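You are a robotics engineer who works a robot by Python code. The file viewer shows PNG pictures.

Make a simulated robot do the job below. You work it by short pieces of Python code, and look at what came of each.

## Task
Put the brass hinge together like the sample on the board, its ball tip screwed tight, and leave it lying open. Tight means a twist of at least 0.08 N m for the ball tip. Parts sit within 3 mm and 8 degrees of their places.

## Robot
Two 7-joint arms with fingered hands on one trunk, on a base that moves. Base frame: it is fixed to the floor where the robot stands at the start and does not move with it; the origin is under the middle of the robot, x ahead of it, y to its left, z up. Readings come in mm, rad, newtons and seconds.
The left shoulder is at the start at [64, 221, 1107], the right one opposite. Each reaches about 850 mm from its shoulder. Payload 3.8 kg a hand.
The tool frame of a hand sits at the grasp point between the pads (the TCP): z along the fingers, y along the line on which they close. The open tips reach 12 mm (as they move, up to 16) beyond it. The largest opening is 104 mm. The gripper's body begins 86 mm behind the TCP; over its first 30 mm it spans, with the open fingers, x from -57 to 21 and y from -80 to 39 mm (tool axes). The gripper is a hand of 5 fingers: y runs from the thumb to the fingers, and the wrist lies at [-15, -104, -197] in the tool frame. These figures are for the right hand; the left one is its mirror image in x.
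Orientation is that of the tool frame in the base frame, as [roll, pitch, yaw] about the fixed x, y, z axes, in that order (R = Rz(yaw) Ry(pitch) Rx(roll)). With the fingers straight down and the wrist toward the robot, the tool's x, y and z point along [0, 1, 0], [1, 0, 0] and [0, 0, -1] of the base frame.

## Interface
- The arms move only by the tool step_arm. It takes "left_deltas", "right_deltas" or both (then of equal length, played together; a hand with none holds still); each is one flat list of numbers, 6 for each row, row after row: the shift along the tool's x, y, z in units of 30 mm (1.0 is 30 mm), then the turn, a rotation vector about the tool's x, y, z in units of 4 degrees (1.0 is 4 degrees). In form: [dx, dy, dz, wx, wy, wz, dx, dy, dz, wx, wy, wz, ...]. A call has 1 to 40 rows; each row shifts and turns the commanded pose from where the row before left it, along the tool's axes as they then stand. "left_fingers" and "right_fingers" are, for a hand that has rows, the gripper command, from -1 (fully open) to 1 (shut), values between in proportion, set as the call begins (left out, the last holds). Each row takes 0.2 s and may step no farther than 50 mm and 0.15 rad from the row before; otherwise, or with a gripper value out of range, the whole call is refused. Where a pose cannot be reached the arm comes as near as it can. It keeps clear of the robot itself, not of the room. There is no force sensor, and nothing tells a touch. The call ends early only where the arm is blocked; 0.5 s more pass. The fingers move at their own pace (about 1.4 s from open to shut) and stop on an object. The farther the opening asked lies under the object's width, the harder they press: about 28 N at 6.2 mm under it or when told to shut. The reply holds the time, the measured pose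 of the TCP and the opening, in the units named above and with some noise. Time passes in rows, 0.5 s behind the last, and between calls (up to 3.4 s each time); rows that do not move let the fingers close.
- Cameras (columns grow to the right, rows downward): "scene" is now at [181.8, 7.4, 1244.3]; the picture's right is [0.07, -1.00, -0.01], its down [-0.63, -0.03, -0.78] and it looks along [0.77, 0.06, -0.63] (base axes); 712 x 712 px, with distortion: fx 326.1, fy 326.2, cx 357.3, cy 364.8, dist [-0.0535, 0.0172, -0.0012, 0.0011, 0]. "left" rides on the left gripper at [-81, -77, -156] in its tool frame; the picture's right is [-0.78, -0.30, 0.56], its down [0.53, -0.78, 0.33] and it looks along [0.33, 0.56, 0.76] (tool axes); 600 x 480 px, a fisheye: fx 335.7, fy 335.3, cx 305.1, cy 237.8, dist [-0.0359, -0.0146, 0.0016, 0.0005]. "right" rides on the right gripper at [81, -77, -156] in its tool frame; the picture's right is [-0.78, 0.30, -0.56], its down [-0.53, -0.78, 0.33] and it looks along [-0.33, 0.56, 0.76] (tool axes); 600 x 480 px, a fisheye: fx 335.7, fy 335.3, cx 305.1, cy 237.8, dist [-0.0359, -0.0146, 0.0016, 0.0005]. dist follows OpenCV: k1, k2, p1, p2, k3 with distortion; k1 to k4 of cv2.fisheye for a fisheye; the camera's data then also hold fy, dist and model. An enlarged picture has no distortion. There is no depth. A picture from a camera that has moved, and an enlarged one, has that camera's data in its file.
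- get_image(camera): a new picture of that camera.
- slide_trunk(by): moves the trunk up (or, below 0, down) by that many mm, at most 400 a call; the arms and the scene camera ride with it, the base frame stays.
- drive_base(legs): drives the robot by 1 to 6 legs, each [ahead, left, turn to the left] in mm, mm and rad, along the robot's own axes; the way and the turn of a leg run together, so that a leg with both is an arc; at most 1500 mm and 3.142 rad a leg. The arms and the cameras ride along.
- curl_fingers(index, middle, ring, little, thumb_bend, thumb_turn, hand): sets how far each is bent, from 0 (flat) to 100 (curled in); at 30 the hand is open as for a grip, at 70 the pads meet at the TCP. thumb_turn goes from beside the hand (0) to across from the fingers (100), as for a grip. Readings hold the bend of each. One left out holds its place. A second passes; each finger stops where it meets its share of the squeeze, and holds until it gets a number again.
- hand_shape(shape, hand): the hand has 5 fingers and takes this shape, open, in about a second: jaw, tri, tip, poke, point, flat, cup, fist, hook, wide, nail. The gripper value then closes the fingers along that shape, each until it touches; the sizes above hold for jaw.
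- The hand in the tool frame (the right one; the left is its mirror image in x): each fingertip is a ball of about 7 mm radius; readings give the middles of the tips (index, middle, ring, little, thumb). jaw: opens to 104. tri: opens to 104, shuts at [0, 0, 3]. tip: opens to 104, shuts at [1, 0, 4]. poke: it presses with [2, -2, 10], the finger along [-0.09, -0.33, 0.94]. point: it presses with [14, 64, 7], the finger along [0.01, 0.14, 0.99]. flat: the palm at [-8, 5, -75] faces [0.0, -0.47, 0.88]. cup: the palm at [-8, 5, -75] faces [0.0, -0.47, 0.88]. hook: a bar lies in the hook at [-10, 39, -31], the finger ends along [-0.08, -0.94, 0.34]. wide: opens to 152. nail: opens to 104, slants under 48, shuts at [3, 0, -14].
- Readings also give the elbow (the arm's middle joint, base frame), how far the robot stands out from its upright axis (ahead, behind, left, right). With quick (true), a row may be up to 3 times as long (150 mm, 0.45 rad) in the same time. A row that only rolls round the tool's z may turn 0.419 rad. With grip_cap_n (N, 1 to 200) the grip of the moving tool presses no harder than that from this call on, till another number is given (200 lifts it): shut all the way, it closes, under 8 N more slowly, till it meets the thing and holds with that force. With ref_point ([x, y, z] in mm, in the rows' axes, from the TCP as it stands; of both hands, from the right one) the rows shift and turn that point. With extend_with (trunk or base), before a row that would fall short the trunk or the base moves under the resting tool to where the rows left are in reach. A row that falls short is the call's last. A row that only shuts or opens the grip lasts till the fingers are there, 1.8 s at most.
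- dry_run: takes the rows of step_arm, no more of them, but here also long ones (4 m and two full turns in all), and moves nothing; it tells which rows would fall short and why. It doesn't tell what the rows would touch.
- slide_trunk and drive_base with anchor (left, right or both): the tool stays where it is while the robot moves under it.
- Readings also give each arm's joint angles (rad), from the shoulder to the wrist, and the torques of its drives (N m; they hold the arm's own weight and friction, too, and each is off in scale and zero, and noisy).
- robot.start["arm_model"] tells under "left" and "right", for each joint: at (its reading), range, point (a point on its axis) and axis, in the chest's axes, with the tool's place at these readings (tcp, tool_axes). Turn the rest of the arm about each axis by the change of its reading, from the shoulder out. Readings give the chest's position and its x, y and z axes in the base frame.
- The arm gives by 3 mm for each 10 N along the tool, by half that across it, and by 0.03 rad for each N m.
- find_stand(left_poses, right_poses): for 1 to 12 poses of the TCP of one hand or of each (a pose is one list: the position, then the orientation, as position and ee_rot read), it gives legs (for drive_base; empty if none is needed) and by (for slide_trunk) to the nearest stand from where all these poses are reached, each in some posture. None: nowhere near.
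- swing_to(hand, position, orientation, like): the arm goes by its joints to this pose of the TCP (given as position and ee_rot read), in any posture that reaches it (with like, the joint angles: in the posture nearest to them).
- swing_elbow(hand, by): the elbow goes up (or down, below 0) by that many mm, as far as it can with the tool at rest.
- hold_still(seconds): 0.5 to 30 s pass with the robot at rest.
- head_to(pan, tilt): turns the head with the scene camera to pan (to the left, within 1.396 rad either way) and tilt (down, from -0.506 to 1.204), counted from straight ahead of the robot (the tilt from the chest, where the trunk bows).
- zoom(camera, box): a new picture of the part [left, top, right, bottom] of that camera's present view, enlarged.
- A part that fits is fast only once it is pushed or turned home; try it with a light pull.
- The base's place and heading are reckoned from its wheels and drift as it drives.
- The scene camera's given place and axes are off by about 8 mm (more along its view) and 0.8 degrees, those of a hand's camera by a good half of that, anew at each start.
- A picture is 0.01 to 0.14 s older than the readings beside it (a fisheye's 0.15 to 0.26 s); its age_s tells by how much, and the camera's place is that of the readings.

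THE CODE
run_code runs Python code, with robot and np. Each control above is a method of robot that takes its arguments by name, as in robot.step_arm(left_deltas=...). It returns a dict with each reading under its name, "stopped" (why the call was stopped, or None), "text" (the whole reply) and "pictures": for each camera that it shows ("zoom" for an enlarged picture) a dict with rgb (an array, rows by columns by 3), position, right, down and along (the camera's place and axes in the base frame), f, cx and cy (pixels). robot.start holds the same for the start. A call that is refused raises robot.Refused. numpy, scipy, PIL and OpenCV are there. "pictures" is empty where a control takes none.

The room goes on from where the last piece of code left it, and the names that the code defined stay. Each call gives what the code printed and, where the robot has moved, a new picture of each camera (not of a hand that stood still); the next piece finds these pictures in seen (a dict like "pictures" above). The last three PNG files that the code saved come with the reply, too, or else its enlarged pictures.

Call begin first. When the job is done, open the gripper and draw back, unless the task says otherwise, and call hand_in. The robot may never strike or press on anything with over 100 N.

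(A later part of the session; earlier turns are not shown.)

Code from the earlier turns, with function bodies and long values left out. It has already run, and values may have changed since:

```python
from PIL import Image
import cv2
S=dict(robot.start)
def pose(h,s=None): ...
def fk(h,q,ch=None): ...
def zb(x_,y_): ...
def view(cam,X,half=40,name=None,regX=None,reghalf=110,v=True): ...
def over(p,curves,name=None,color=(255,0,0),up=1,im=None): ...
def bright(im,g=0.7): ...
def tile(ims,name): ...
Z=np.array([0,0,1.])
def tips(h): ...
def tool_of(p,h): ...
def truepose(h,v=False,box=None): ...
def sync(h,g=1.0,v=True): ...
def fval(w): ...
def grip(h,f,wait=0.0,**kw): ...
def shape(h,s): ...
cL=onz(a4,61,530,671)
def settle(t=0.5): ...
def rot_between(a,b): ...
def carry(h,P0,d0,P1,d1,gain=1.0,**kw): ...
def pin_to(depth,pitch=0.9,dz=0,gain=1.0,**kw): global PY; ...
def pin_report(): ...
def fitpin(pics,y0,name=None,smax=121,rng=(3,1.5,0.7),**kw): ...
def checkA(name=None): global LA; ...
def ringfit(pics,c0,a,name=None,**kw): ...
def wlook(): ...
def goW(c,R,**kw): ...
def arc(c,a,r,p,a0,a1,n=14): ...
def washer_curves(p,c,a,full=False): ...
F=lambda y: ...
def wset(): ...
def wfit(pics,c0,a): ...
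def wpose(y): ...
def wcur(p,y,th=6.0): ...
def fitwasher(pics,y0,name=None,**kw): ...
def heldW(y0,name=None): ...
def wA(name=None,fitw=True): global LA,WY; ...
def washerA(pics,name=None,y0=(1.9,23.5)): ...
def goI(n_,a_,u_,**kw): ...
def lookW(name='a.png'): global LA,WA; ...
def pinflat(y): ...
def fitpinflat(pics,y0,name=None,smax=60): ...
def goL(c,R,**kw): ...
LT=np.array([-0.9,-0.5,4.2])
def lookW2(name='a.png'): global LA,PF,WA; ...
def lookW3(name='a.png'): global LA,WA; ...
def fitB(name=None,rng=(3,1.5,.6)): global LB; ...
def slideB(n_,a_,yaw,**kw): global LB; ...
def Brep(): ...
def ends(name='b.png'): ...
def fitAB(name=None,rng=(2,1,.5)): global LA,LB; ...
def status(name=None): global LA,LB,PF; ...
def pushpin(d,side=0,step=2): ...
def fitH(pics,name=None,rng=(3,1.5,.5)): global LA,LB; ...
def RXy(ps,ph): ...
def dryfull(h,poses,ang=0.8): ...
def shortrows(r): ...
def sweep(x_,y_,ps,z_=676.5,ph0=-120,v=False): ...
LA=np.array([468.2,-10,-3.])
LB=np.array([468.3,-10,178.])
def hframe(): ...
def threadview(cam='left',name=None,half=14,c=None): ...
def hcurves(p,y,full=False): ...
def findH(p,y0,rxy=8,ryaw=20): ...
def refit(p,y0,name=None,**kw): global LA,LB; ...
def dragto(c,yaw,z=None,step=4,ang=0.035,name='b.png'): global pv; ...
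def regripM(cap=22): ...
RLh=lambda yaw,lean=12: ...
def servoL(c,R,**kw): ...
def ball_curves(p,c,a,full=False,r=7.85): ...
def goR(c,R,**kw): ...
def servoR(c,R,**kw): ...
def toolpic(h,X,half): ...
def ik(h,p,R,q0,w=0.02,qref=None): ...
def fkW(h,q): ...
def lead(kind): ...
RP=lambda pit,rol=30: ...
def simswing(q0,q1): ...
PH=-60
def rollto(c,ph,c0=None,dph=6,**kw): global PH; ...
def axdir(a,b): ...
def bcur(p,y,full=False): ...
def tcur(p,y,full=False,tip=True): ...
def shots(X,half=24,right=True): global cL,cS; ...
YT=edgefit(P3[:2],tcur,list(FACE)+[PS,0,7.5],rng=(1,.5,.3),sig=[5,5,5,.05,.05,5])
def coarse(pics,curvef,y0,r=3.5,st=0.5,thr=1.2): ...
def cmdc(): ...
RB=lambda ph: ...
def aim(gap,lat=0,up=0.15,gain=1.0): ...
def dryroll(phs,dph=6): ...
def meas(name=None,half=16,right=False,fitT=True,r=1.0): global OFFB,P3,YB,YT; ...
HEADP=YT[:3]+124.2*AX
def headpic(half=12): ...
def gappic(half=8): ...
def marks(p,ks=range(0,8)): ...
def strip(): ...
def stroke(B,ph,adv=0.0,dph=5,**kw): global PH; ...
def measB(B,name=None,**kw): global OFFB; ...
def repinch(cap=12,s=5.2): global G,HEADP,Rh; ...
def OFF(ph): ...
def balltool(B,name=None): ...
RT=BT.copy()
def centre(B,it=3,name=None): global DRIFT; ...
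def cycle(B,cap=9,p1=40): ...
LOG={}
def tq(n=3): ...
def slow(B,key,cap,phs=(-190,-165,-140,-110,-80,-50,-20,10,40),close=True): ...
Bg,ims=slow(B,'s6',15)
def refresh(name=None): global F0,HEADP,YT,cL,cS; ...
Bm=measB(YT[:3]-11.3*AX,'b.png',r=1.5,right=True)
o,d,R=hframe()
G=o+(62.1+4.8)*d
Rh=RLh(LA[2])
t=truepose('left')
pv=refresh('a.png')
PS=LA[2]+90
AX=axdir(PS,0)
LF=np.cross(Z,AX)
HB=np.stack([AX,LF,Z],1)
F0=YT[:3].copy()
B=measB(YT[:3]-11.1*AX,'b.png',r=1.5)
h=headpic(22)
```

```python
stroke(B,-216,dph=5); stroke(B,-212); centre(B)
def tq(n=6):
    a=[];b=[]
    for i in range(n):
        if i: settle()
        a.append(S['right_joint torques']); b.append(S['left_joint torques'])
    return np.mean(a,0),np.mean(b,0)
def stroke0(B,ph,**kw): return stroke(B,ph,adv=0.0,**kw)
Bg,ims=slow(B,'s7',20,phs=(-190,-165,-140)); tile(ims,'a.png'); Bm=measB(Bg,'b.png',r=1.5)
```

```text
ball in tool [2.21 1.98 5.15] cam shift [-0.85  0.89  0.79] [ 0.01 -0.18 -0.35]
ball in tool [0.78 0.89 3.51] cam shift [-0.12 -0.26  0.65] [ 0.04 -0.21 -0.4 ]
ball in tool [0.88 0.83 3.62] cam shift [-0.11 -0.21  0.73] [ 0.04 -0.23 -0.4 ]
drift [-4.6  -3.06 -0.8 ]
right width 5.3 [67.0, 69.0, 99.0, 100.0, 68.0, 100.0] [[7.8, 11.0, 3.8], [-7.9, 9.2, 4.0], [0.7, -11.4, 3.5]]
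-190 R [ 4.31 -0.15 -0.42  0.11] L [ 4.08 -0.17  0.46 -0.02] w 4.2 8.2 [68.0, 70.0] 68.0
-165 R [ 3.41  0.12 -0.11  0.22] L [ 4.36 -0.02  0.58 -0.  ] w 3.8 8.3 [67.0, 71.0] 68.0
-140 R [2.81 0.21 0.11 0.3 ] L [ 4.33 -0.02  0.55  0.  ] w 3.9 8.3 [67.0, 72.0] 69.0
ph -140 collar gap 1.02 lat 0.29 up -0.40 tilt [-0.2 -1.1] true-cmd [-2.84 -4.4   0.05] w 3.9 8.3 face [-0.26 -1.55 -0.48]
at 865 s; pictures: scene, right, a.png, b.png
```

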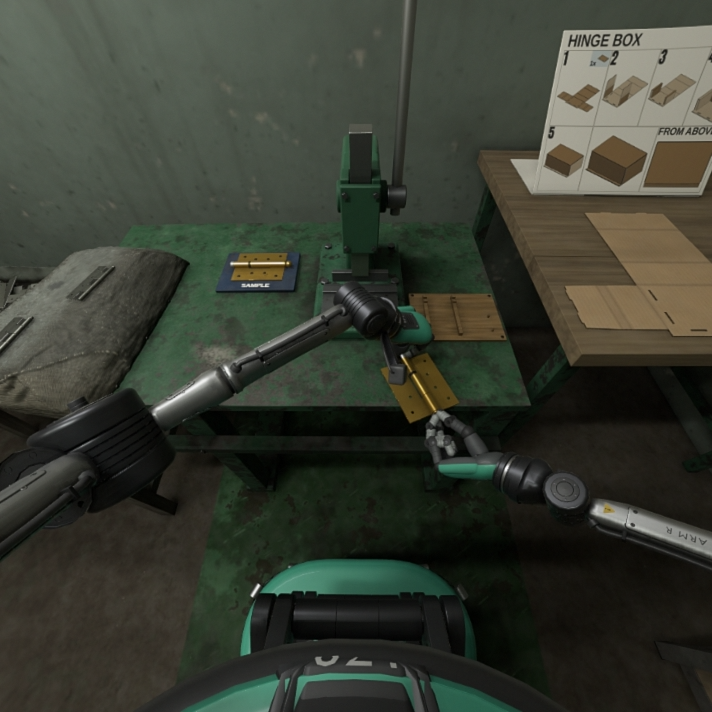

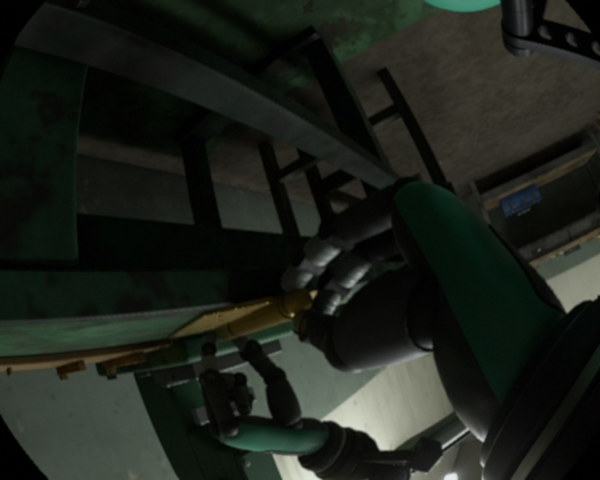

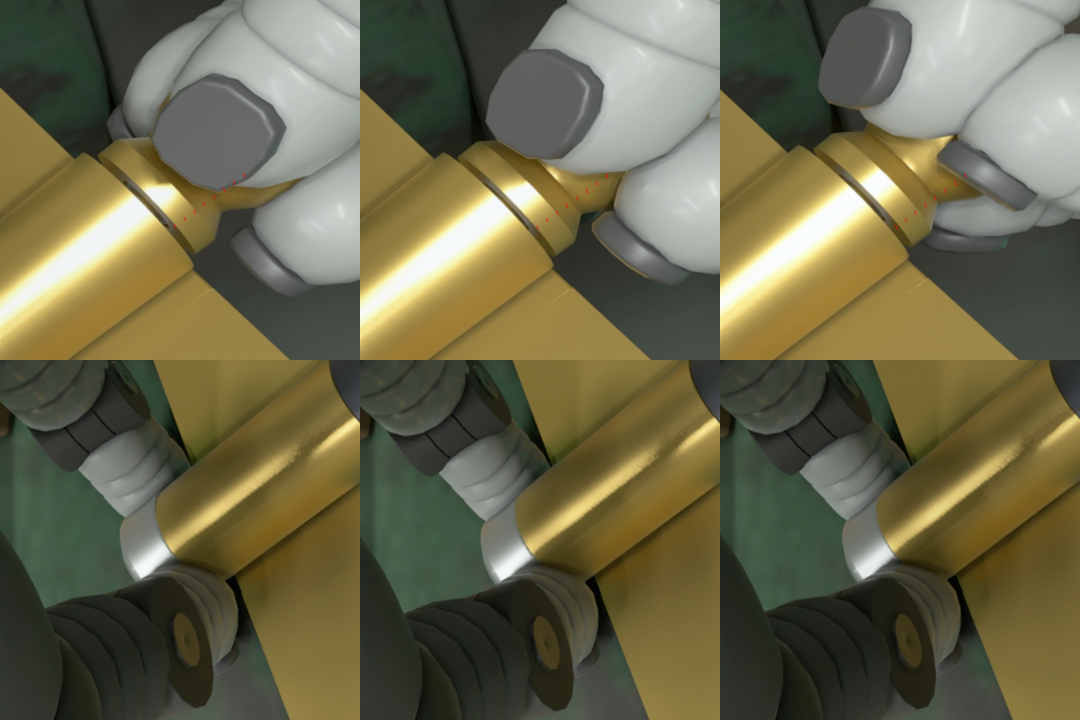

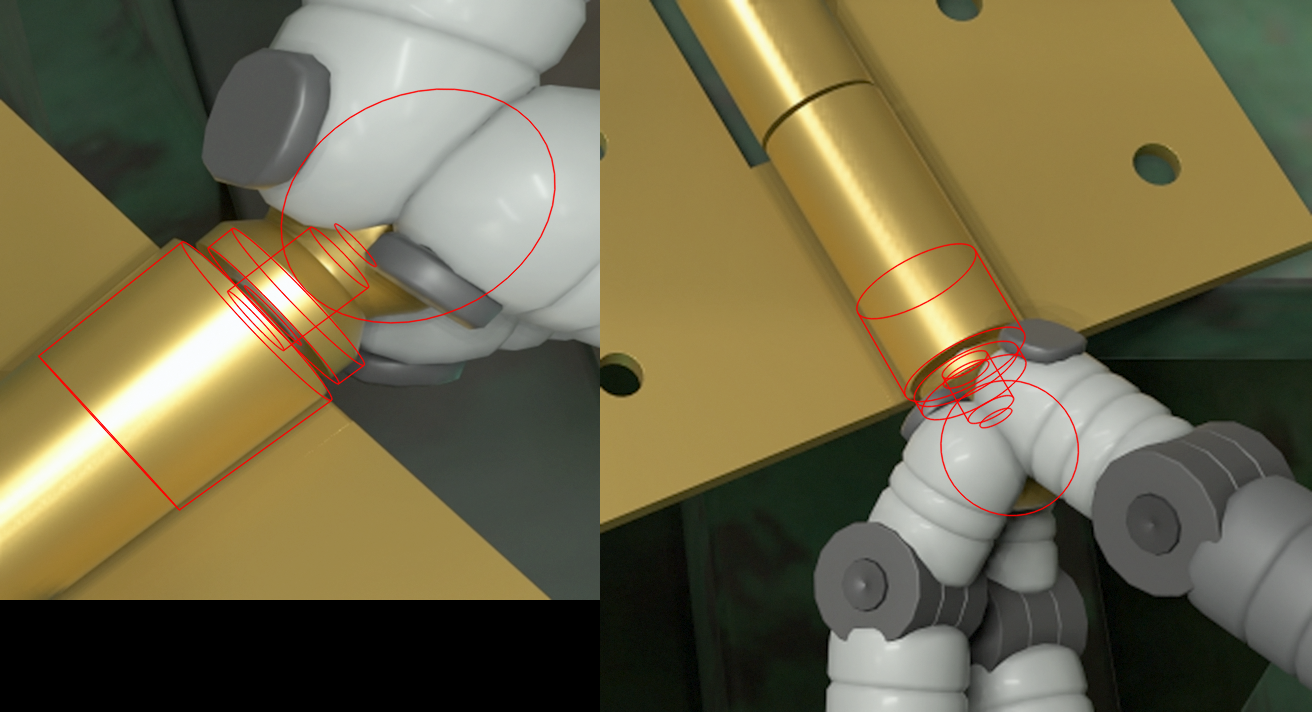

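```python
grip('right',fval(26),wait=1.0)
def wrench(dt,q,sig=np.array([.5,.5,.3,.25,.06,.06,.03])):
    p,R,pts,ax=fk('right',np.array(q)); c=p+R@RT
    J=np.array([np.r_[np.cross(a,(c-pt)/1000),a] for a,pt in zip(ax,pts)])   # tau = J [F,M]
    P0=np.diag(1/np.array([6,6,6,.1,.1,.1])**2); T=np.eye(6); T[:3,:3]=HB; T[3:,3:]=HB; P0[3,3]=1
    J=J@T; Wt=np.diag(1/sig**2); Cv=np.linalg.inv(J.T@Wt@J+P0); w=Cv@J.T@Wt@dt
    return w,np.sqrt(np.diag(Cv))
for ph in(-212,-190,-165,-140):
    dt=LOG['s7'][ph][0]-LOG['s6'][ph][0]; w,s=wrench(dt,LOG['s7'][ph][2]); print(ph,np.round(dt,2),'F',np.round(w[:3],1),'M',np.round(w[3:],3),'+-',round(s[3],3),np.round(np.array(LOG['s7'][ph][2])-LOG['s6'][ph][2],2))
pv=refresh('a.png'); B=measB(YT[:3]-11.1*AX,'b.png',r=1.5)
```

```text
OFF right [2.5 5.7 0.2] [-0.3 -0.  -0.2]
[]
right width 26.2 [60.0, 60.0, 95.0, 96.0, 59.0, 100.0] [[9.0, 19.9, 3.8], [-9.0, 20.1, 4.3], [0.1, -20.6, 3.0]]
-212 [-0.38  0.24 -0.35 -0.62  0.29 -0.13  0.03] F [-0.3 -0.8 -1.2] M [-0.002 -0.008 -0.016] +- 0.063 [ 0.07 -0.02 -0.08 -0.    0.03 -0.06  0.04]
-190 [-1.49  0.8  -1.47 -1.36  0.67 -0.33  0.13] F [-2.1 -1.4 -2.6] M [ 0.021 -0.026 -0.027] +- 0.064 [ 0.07 -0.01 -0.08  0.   -0.   -0.04  0.05]
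-165 [-1.25  0.31 -1.26 -1.1   0.44 -0.14  0.18] F [-0.9 -0.8 -2.7] M [ 0.088 -0.021 -0.027] +- 0.066 [ 0.08 -0.   -0.09  0.01 -0.02 -0.05  0.05]
-140 [-1.94  0.98 -1.95 -1.57  0.23  0.18  0.18] F [-3. -1. -3.] M [ 0.017 -0.016 -0.033] +- 0.079 [ 0.11  0.03 -0.13  0.01 -0.23 -0.07  0.27]
coarse 0.01 [451.128 -30.695 -67.387]
B left end n 1.00 clear 0.54 | right end n 0.22 clear 0.36 | yaw -0.96 A [451.09 -30.39 -66.73]
ph -140 collar gap 0.80 lat 0.19 up -0.22 tilt [1.6 0.4] true-cmd [-2.51 -5.77  0.34] w 26.2 8.1 face [-0.16 -2.48 -0.1 ]
at 868 s; pictures: scene, right, a.png, b.png
```

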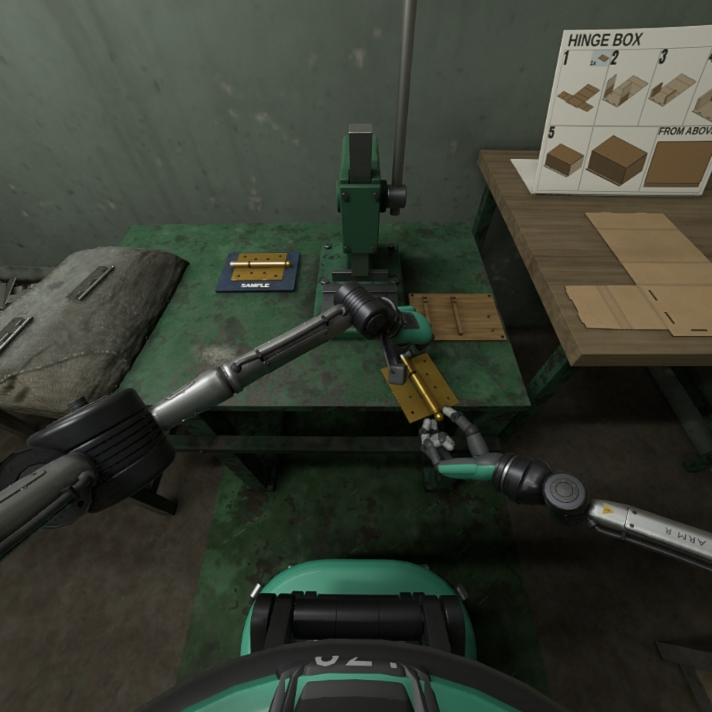

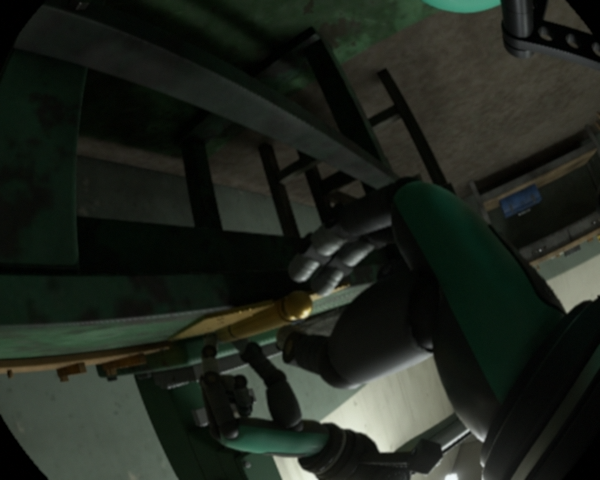

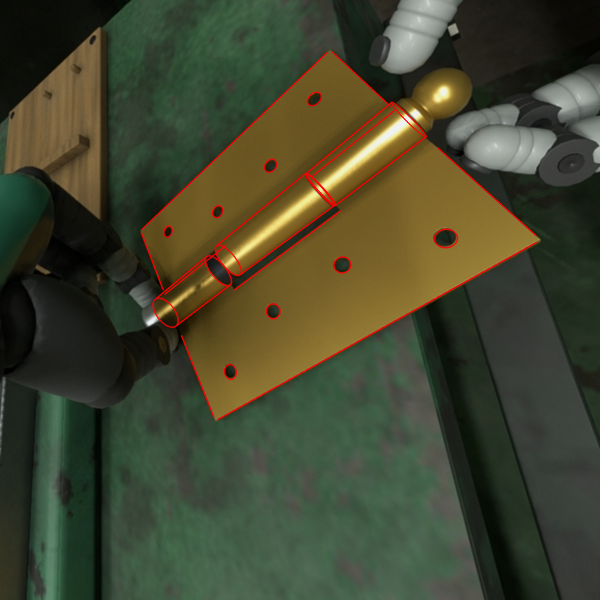

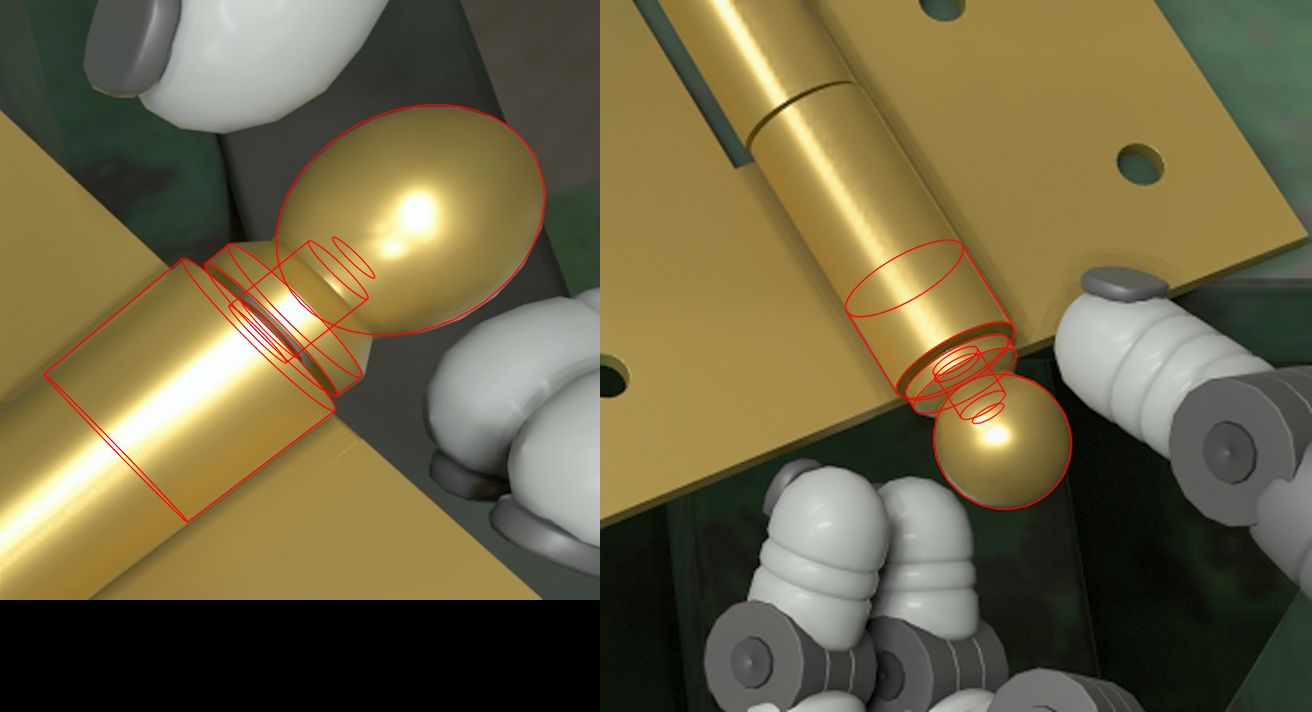

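```python
PS=LA[2]+90; AX=axdir(PS,0); LF=np.cross(Z,AX); HB=np.stack([AX,LF,Z],1); F0=YT[:3].copy(); B=measB(B)
stroke(B,-175,dph=5); stroke(B,-212); centre(B,it=2)
goR(cmdc()-45*AX,RB(PH),step=12); shape('right','tip'); grip('right',fval(27),wait=1.0)
print(tips('right'))
BT=np.array([0.9,1.0,3.9]); RT=BT.copy()
goR(B-OFF(PH)-8*AX,RB(PH),step=12); goR(B-OFF(PH),RB(PH),step=3); centre(B,name='a.png')
stroke(B,-130,dph=5); B=measB(B,'b.png',right=True)
T=[]
for i in range(12): settle(); T.append(S['right_joint torques'])
print(np.round(np.std(T,0),3))
```

```text
ph -140 collar gap 0.78 lat 0.23 up -0.19 tilt [0.  0.3] true-cmd [-2.67 -5.66  0.36] w 26.2 8.1 face [ 0.    0.03 -0.01]
ball in tool [0.82 0.85 3.95] cam shift [ 1.64 -0.8  -0.66] [-0.24 -0.47 -0.35]
OFF right [1.3 4.6 1.7] [-0.6 -0.3 -0.1]
[]
ball in tool [0.4  1.41 3.96] cam shift [ 0.39  0.08 -0.11] [-0.23 -0.36 -0.24]
drift [-4.75 -3.39 -1.51]
OFF right [1.1 5.1 0.9] [-0.6 -0.3 -0.1]
[]
OFF right [1.  4.9 0.8] [-0.6 -0.3 -0. ]
[]
right width 25.6 [59.0, 93.0, 95.0, 96.0, 60.0, 100.0] [[-0.3, 20.9, 4.1], [-8.7, -4.6, -46.7], [0.5, -21.3, 2.8]]
[[ -0.3  20.9   4.1]
 [ -8.7  -4.6 -46.7]
 [-25.3  -7.7 -54.9]
 [-35.1  -7.8 -62.4]
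 [  0.5 -21.3   2.8]]
OFF right [ 2.8  5.1 -0.1] [-0.5 -0.3 -0.2]
[]
ball in tool [0.98 1.82 4.61] cam shift [ 1.62 -0.02  0.58] [-0.15 -0.33 -0.38]
OFF right [3.  4.9 2. ] [-0.6 -0.3  0. ]
[]
ball in tool [1.32 0.61 3.89] cam shift [ 0.41  0.93 -0.52] [-0.14 -0.25 -0.27]
drift [-5.44 -2.87 -0.85]
ph -130 collar gap 0.44 lat 0.41 up -0.03 tilt [-0.2  0.4] true-cmd [-2.39 -2.66  0.46] w 25.6 6.7 face [ 0.01  0.05 -0.07]
[0.092 0.193 0.099 0.063 0.013 0.018 0.014]
at 892 s; pictures: scene, right, a.png, b.png
```

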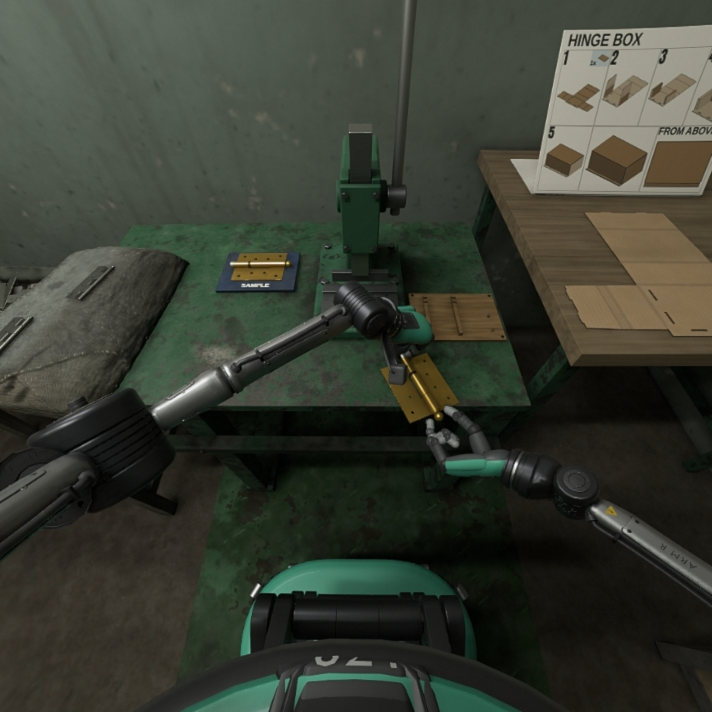

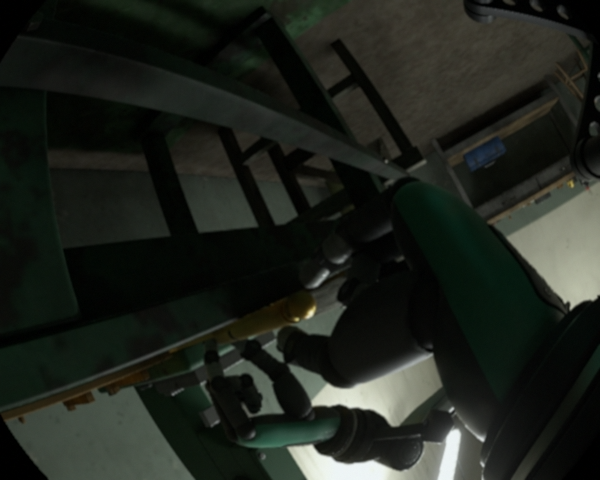

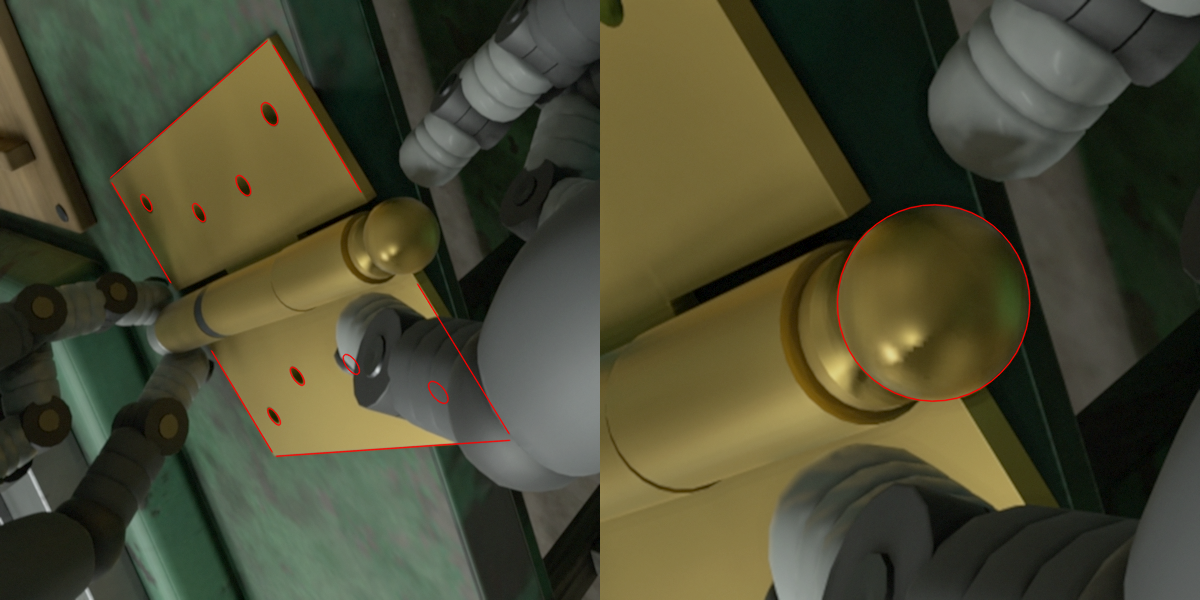

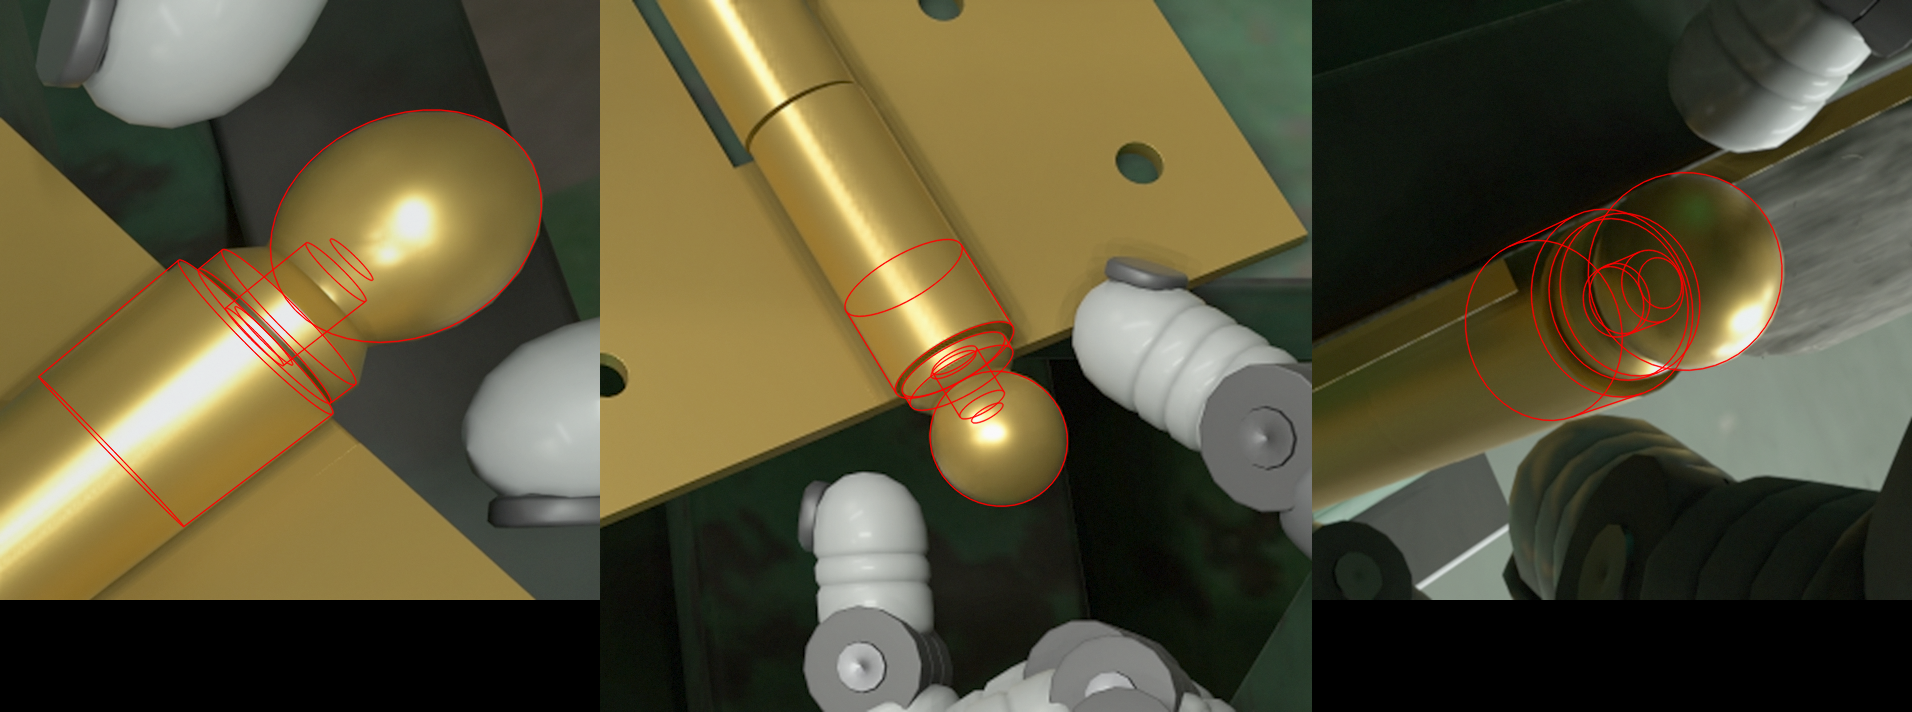

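```python
goL(G+[0,0,2],Rh,fingers=fval(27)); settle(1.2)
def mline(n=6):
    a=[]
    for i in range(n):
        if i: settle()
        a.append(S['right_joint torques'])
    t=np.mean(a,0); q=np.array(S['right_joint angles']); p,R,pts,ax=fk('right',q); r=p+R@RT-pts[5]; r/=np.linalg.norm(r)
    M=np.linalg.solve(ax[4:],t[4:]); return M@r/(r@AX),t,q
pv=refresh(); B=measB(YT[:3]-11.1*AX,r=1.5)
stroke(B,-216,dph=5); stroke(B,-212); centre(B,it=3)
PHT=[-212,-207,-202,-197,-192,-187,-182,-177,-172]
BASE=[]
for k in range(2):
    stroke(B,-218); row=[]
    for ph in PHT: stroke(B,ph,dph=2.5); row.append(mline())
    BASE.append(row); print(np.round([x[0] for x in row],3),row[0][2],row[-1][2])
```

```text
coarse 0.0 [451.09  -30.392 -66.728]
B left end n 0.51 clear 0.62 | right end n 0.06 clear 0.28 | yaw -0.55 A [451.03 -30.3  -66.78]
ph -130 collar gap 0.46 lat 0.37 up -0.06 tilt [-0.   0.4] true-cmd [-2.45 -2.73  0.41] w 25.6 29.0 face [-0.03  0.06 -0.09]
ball in tool [1.53 1.3  1.92] cam shift [1.31 0.64 0.93] [ 0.02 -0.12 -0.46]
ball in tool [1.4  0.5  4.23] cam shift [-0.48  0.13  0.59] [ 0.24 -0.11 -0.51]
OFF right [2.4 3.8 2.7] [-0.5  0.  -0.4]
[]
ball in tool [1.52 0.31 4.18] cam shift [-0.46  0.15  0.77] [ 0.17 -0.13 -0.44]
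drift [-3.7  -2.1  -1.47]
[-0.109 -0.083 -0.078 -0.017 -0.003  0.036  0.044  0.058  0.088] [ 0.363  0.899 -1.292  2.035 -0.724 -1.112 -2.07 ] [ 0.351  1.101 -1.159  2.11  -0.428 -0.565 -1.635]
[-0.104 -0.084 -0.066 -0.025 -0.012  0.026  0.046  0.079  0.098] [ 0.353  0.897 -1.279  2.032 -0.731 -1.103 -2.068] [ 0.333  1.1   -1.145  2.11  -0.435 -0.559 -1.637]
at 965 s; pictures: scene, right, left, 3153_zoom.png, 3157_zoom.png, 3159_zoom.png
```

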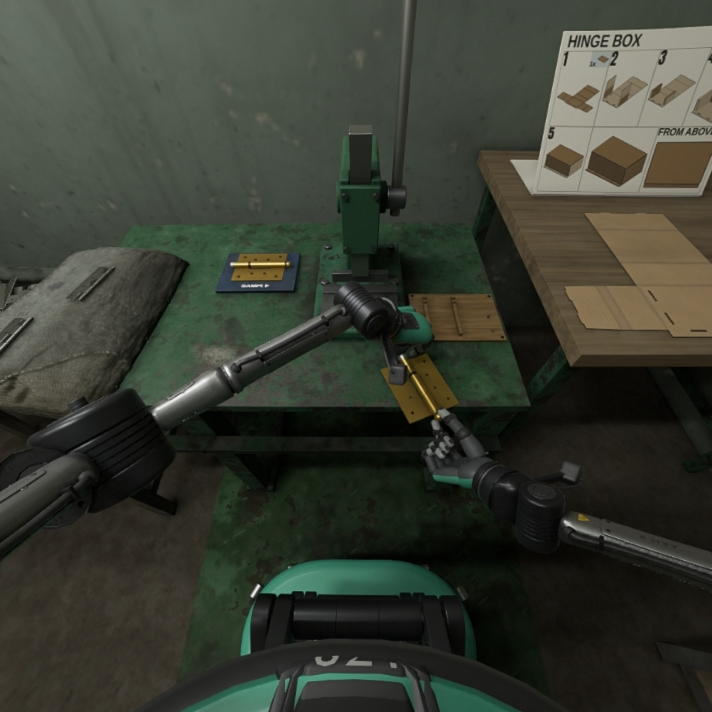

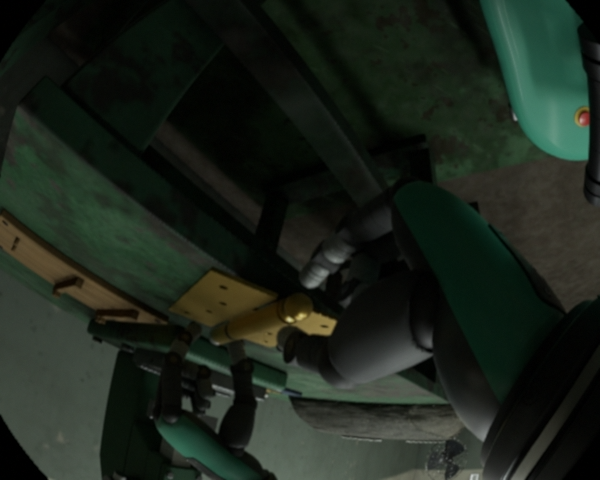

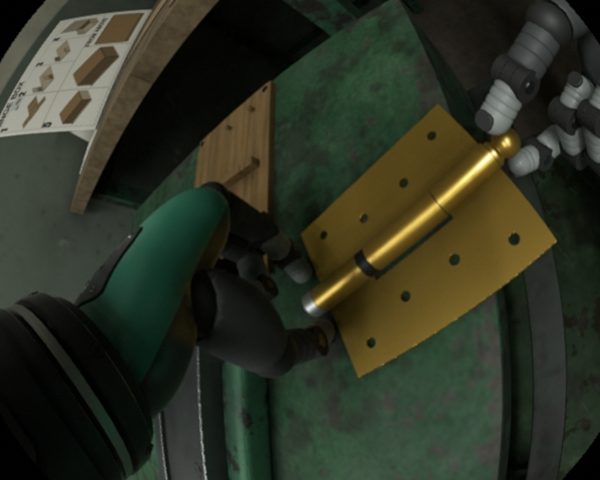

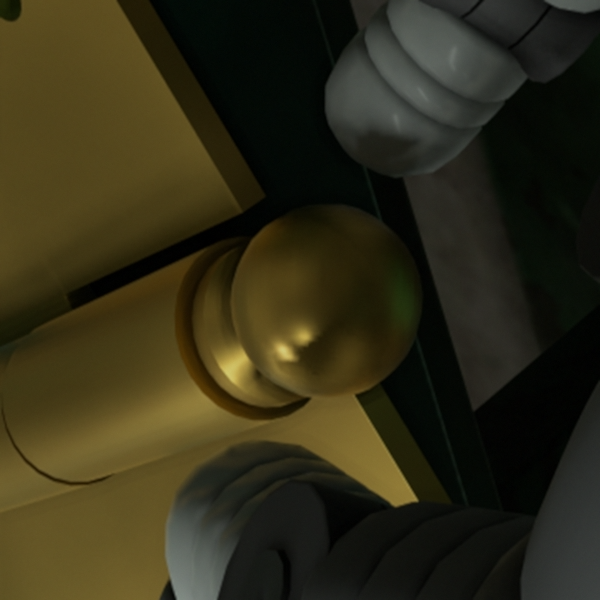

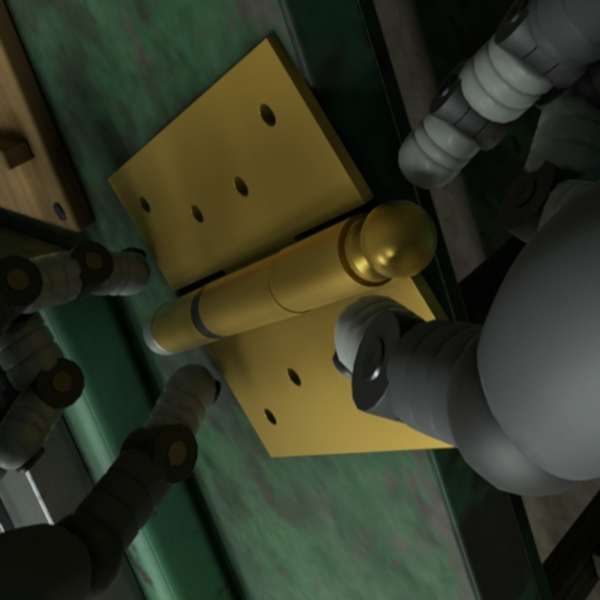

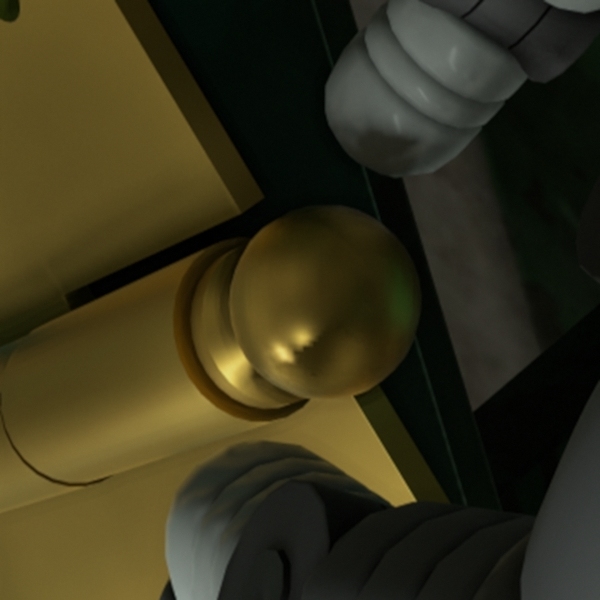

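```python
MB=np.mean([[x[0] for x in r] for r in BASE],0); MB=np.polyval(np.polyfit(PHT,MB,2),PHT)
def prepL():
    global G,Rh
    pv=refresh(); o,d,R=hframe(); G=o+(62.1+5.0)*d; G[2]=zb(*G[:2])+9.3; Rh=RLh(LA[2])
    servoL(G+[0,0,2],Rh,it=2,tol=0.3); goL(G,Rh); settle()
def tighten(capL=24,capR=26,stop=0.26):
    global B
    stroke(B,-218); stroke(B,-212); centre(B,it=3); prepL()
    grip('left',1,wait=0.5,grip_cap_n=capL); pv=refresh(); Bn=YT[:3]-11.1*AX; print('ball moved',np.round(HB.T@(Bn-B),2))
    grip('right',1,wait=0.5,grip_cap_n=capR); ims=[]
    for i,ph in enumerate(PHT):
        if i: stroke(B,ph,dph=2.5)
        m,t,q=mline(3); w,s=wrench(t-BASE[1][i][1],q)
        print(ph,'twist %.3f'%(m-MB[i]),'F',np.round(w[:3],1),'w',S['right_width'],S['left_width'],np.round(q-BASE[1][i][2],2)[[2,4,6]])
        if i%2==0: ims.append(cv2.resize(strip(),(360,720)))
        if m-MB[i]>stop or S['right_width']<2.5: break
    ims.append(cv2.resize(strip(),(360,720))); tile(ims[-5:],'a.png')
    t=toolpic('right',RT+[0,0,3],18); over(t,ball_curves(t,RT,Z,True,7.93),'b.png',im=bright(t['rgb']))
    grip('right',fval(27),wait=0.5)
tighten()
```

```text
ball in tool [ 2.67 -0.77  4.47] cam shift [ 0.95 -0.29  0.52] [ 0.    0.03 -0.52]
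ball in tool [1.3  0.93 4.01] cam shift [0.93 0.33 0.23] [ 0.1  -0.15 -0.38]
drift [-4.25 -1.5  -3.9 ]
coarse 0.0 [451.033 -30.305 -66.776]
B left end n 0.49 clear 0.62 | right end n 0.05 clear 0.28 | yaw -0.53 A [451.02 -30.28 -66.77]
left servo 1 true [513.1   -4.13 684.32] off [0.22 0.14 0.25] [ 0.01 -0.02 -0.2 ]
left width 9.4 [67.0, 97.0, 99.0, 100.0, 64.0, 100.0] [[-0.9, 9.8, 3.8], [8.6, -3.4, -53.2], [0.9, -13.1, 1.8]]
coarse 0.0 [451.016 -30.283 -66.771]
B left end n 0.59 clear 0.66 | right end n 0.04 clear 0.25 | yaw -0.68 A [450.94 -30.19 -66.56]
ball moved [-0.27 -0.32  0.33]
right width 9.7 [66.0, 100.0, 100.0, 100.0, 66.0, 100.0] [[0.7, 11.2, 4.0], [-9.3, -2.9, -56.7], [0.1, -13.3, 3.4]]
-212 twist -0.019 F [-0.6 -0.2  1.4] w 9.6 9.3 [ 0.01  0.01 -0.02]
-207 twist -0.010 F [-0.2  0.2  1.1] w 8.5 8.7 [ 0.01 -0.   -0.01]
-202 twist 0.049 F [0.1 0.6 1.1] w 7.7 8.7 [ 0.01  0.   -0.01]
-197 twist 0.088 F [-0.2  0.2  0.9] w 7.8 8.7 [ 0.02 -0.   -0.01]
-192 twist 0.082 F [0.9 0.7 0.4] w 7.8 8.8 [ 0.01  0.01 -0.01]
-187 twist 0.167 F [0.6 0.1 0.5] w 7.7 8.7 [ 0.01  0.01 -0.01]
-182 twist 0.090 F [-0.4 -0.5  1.7] w 8.0 8.1 [ 0.02 -0.   -0.01]
-177 twist 0.124 F [ 0.7  0.6 -0. ] w 7.6 8.1 [ 0.01  0.02 -0.02]
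-172 twist 0.096 F [-0.8 -0.3 -0.4] w 7.7 9.2 [ 0.01  0.02 -0.02]
right width 26.0 [59.0, 93.0, 95.0, 96.0, 60.0, 100.0] [[-0.2, 20.1, 4.1], [-7.7, -3.0, -47.1], [-0.3, -21.6, 2.5]]
at 993 s; pictures: scene, left, a.png, b.png
```

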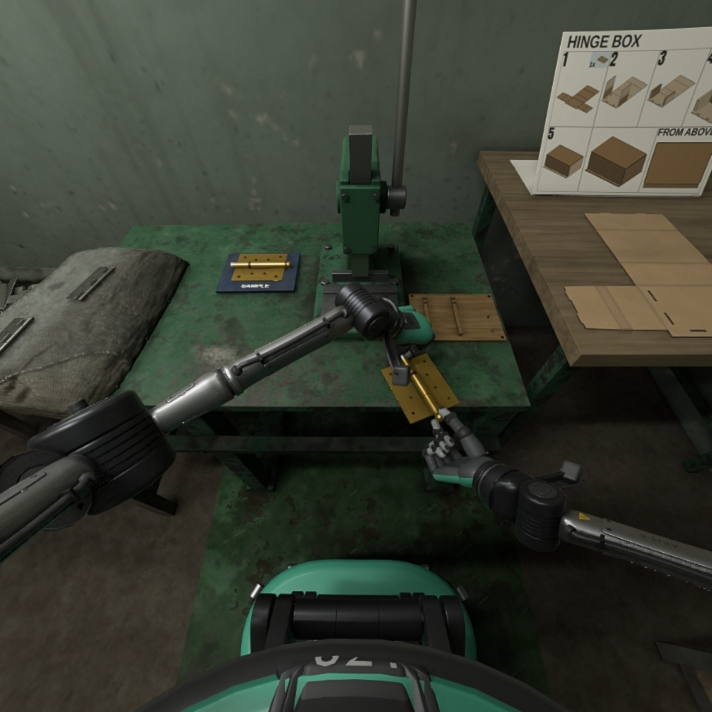

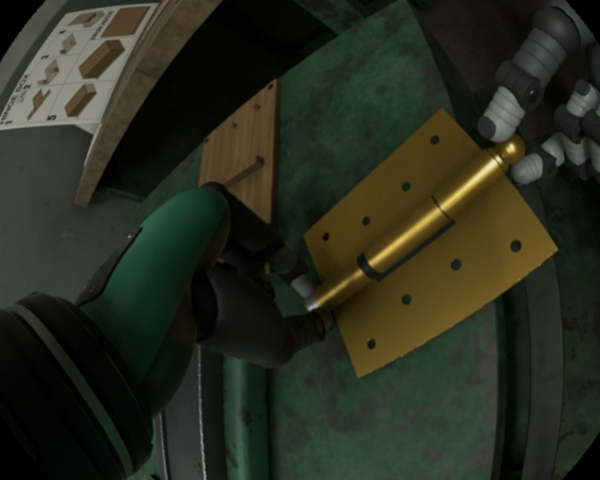

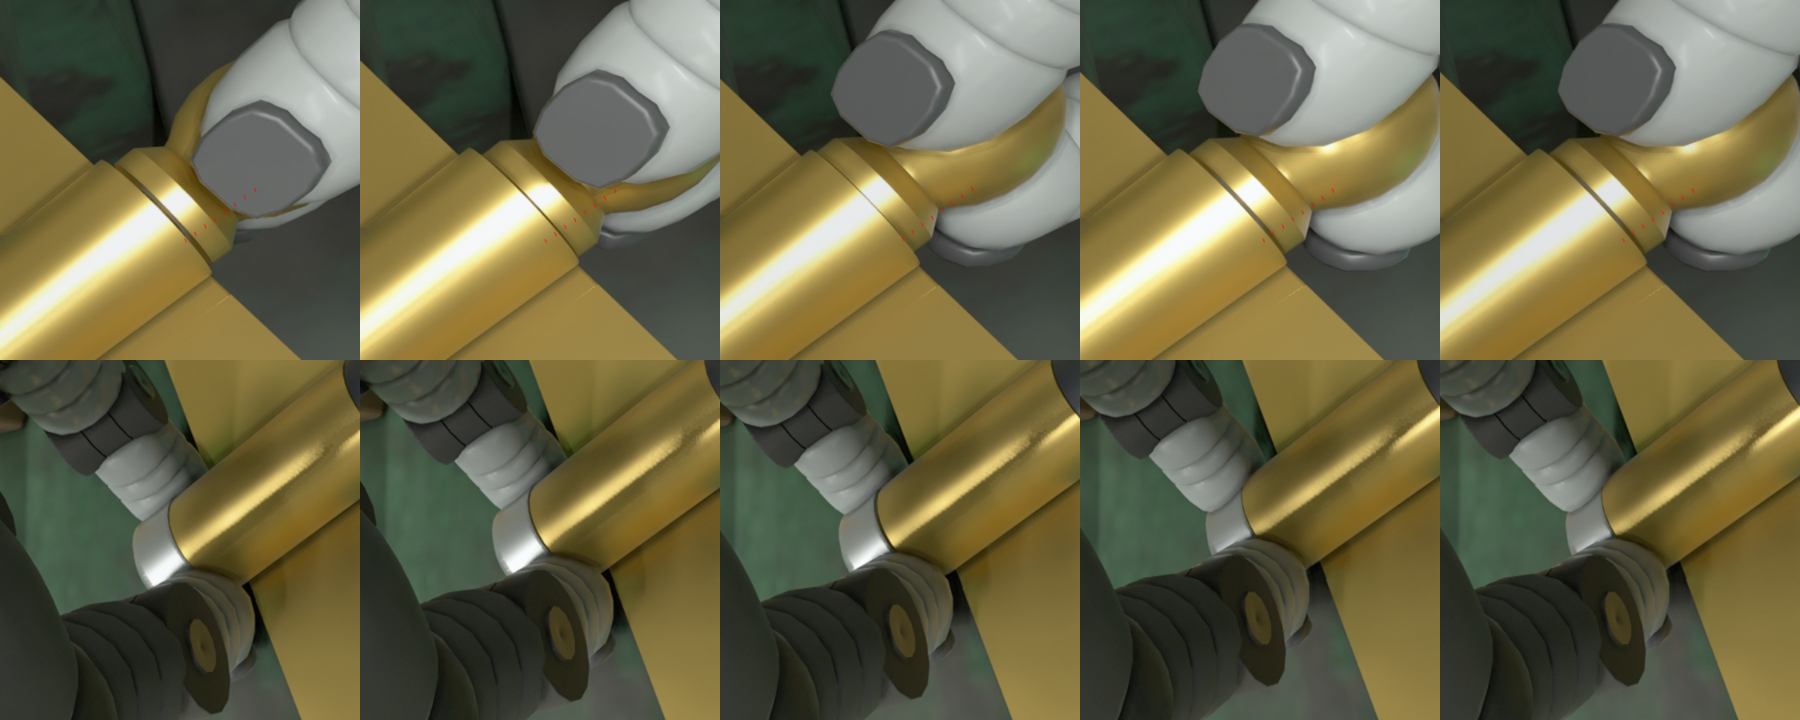

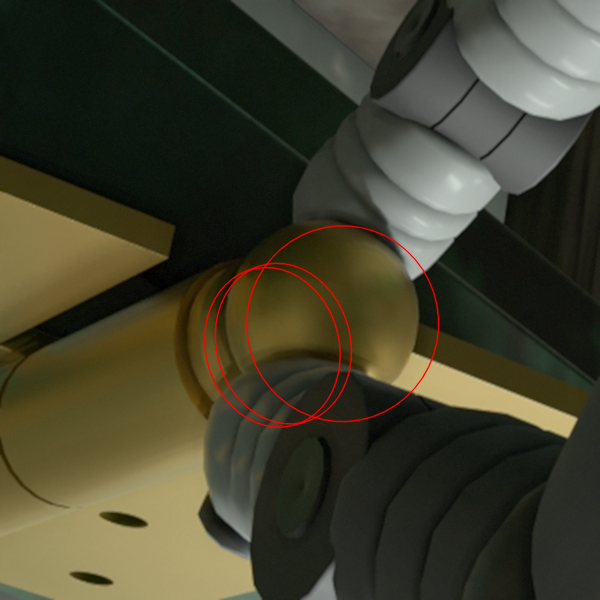

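```python
goL(G+[0,0,2],Rh,fingers=fval(27)); settle(1.2)
pv=refresh('c.png'); PS=LA[2]+90; AX=axdir(PS,0); LF=np.cross(Z,AX); HB=np.stack([AX,LF,Z],1); F0=YT[:3].copy(); B=measB(YT[:3]-11.1*AX,r=1.5)
def tighten2(capL=28,capR=28,press=3.0):
    stroke(B,-218); stroke(B,-212); centre(B,it=3); prepL()
    grip('left',1,grip_cap_n=14); goL(G-[0,0,press],Rh,fingers=1,grip_cap_n=capL)
    print('left',S['left_width'],np.round(HB.T@(pose('left')[0]+Rh@LT-G),1))
    grip('right',1,wait=0.5,grip_cap_n=capR); ims=[cv2.resize(strip(),(360,720))]
    for i,ph in enumerate(PHT):
        if i%2: continue
        if i: stroke(B,ph,dph=5)
        m,t,q=mline(1); w,s=wrench(t-BASE[1][i][1],q)
        print(ph,'twist %.3f'%(m-MB[i]),'F',np.round(w[:3],1),'w',S['right_width'],S['left_width'],'Lz',np.round(pose('left')[0][2],1),np.round(q-BASE[1][i][2],2)[[2,4,6]])
        if i: ims.append(cv2.resize(strip(),(360,720)))
        if m-MB[i]>0.28 or S['right_width']<3: break
    for k in range(3): settle(); print('hold %.3f'%(mline(1)[0]-MB[i]))
    tile(ims[-5:],'a.png')
    t=toolpic('right',RT+[0,0,3],18); over(t,ball_curves(t,RT,Z,True,7.93),'b.png',im=bright(t['rgb']))
    grip('right',fval(27),wait=0.5); print('released %.3f'%(mline(4)[0]-MB[i]))
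    goL(G+[0,0,2],Rh,fingers=fval(27)); settle(1.2)
tighten2()
```

```text
coarse 0.0 [450.943 -31.194 -66.561]
B left end n 0.53 clear -0.00 | right end n 0.45 clear 0.90 | yaw -0.09 A [450.45 -31.34 -66.57]
ph -172 collar gap 0.62 lat 0.05 up -0.03 tilt [0.4 0.1] true-cmd [-2.61 -2.96 -3.02] w 26.0 28.6 face [ 0.15 -0.16 -0.29]
ball in tool [2.28 0.21 3.66] cam shift [0.15 0.53 0.83] [ 0.42 -0.38 -0.41]
OFF right [2.7 2.3 4.6] [-0.5 -0.2 -0.4]
[]
ball in tool [0.33 0.67 3.99] cam shift [0.86 0.88 0.12] [-0.01 -0.41 -0.35]
ball in tool [0.93 1.25 3.21] cam shift [-1.3  -0.07  0.69] [ 0.19 -0.35 -0.35]
drift [-4.08 -1.26 -5.28]
coarse 0.0 [450.447 -31.345 -66.573]
B left end n 0.56 clear 0.01 | right end n 0.49 clear 0.89 | yaw -0.09 A [450.44 -31.36 -66.57]
left servo 2 true [512.1   -5.85 684.81] off [-0.11 -0.72  0.74] [-0.03 -0.04  0.08]
left width 14.1 [63.0, 93.0, 95.0, 96.0, 63.0, 100.0] [[-1.5, 15.2, 5.2], [8.1, -3.7, -46.7], [0.5, -16.0, 3.0]]
left 8.1 [-1.  -1.7 -0.7]
right width 8.7 [66.0, 99.0, 100.0, 100.0, 65.0, 100.0] [[1.0, 11.0, 3.3], [-8.0, -2.8, -56.7], [-0.1, -13.9, 2.5]]
-212 twist 0.001 F [-0.7  1.   1.2] w 8.7 6.7 Lz 681.5 [ 0.    0.01 -0.01]
-202 twist -0.025 F [0.1 0.5 0.4] w 7.8 6.9 Lz 681.5 [ 0.    0.02 -0.01]
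-192 twist 0.003 F [-1.3  1.2  2.1] w 6.1 6.8 Lz 681.3 [0.   0.01 0.  ]
-182 twist 0.080 F [-0.2 -0.4  0.2] w 6.5 6.2 Lz 681.7 [0. 0. 0.]
-172 twist 0.104 F [-0.1  0.9 -0.1] w 0.0 5.0 Lz 681.4 [ 0.    0.01 -0.  ]
hold -0.050
hold 0.007
hold 0.017
OFF right [2.8 0.7 4.2] [-0.5 -0.  -0.2]
[]
right width 27.5 [59.0, 93.0, 95.0, 96.0, 60.0, 100.0] [[0.0, 20.7, 4.1], [-8.7, -4.4, -47.0], [-0.2, -21.5, 2.9]]
released 0.006
at 1019 s; pictures: scene, left, c.png, a.png, b.png
```

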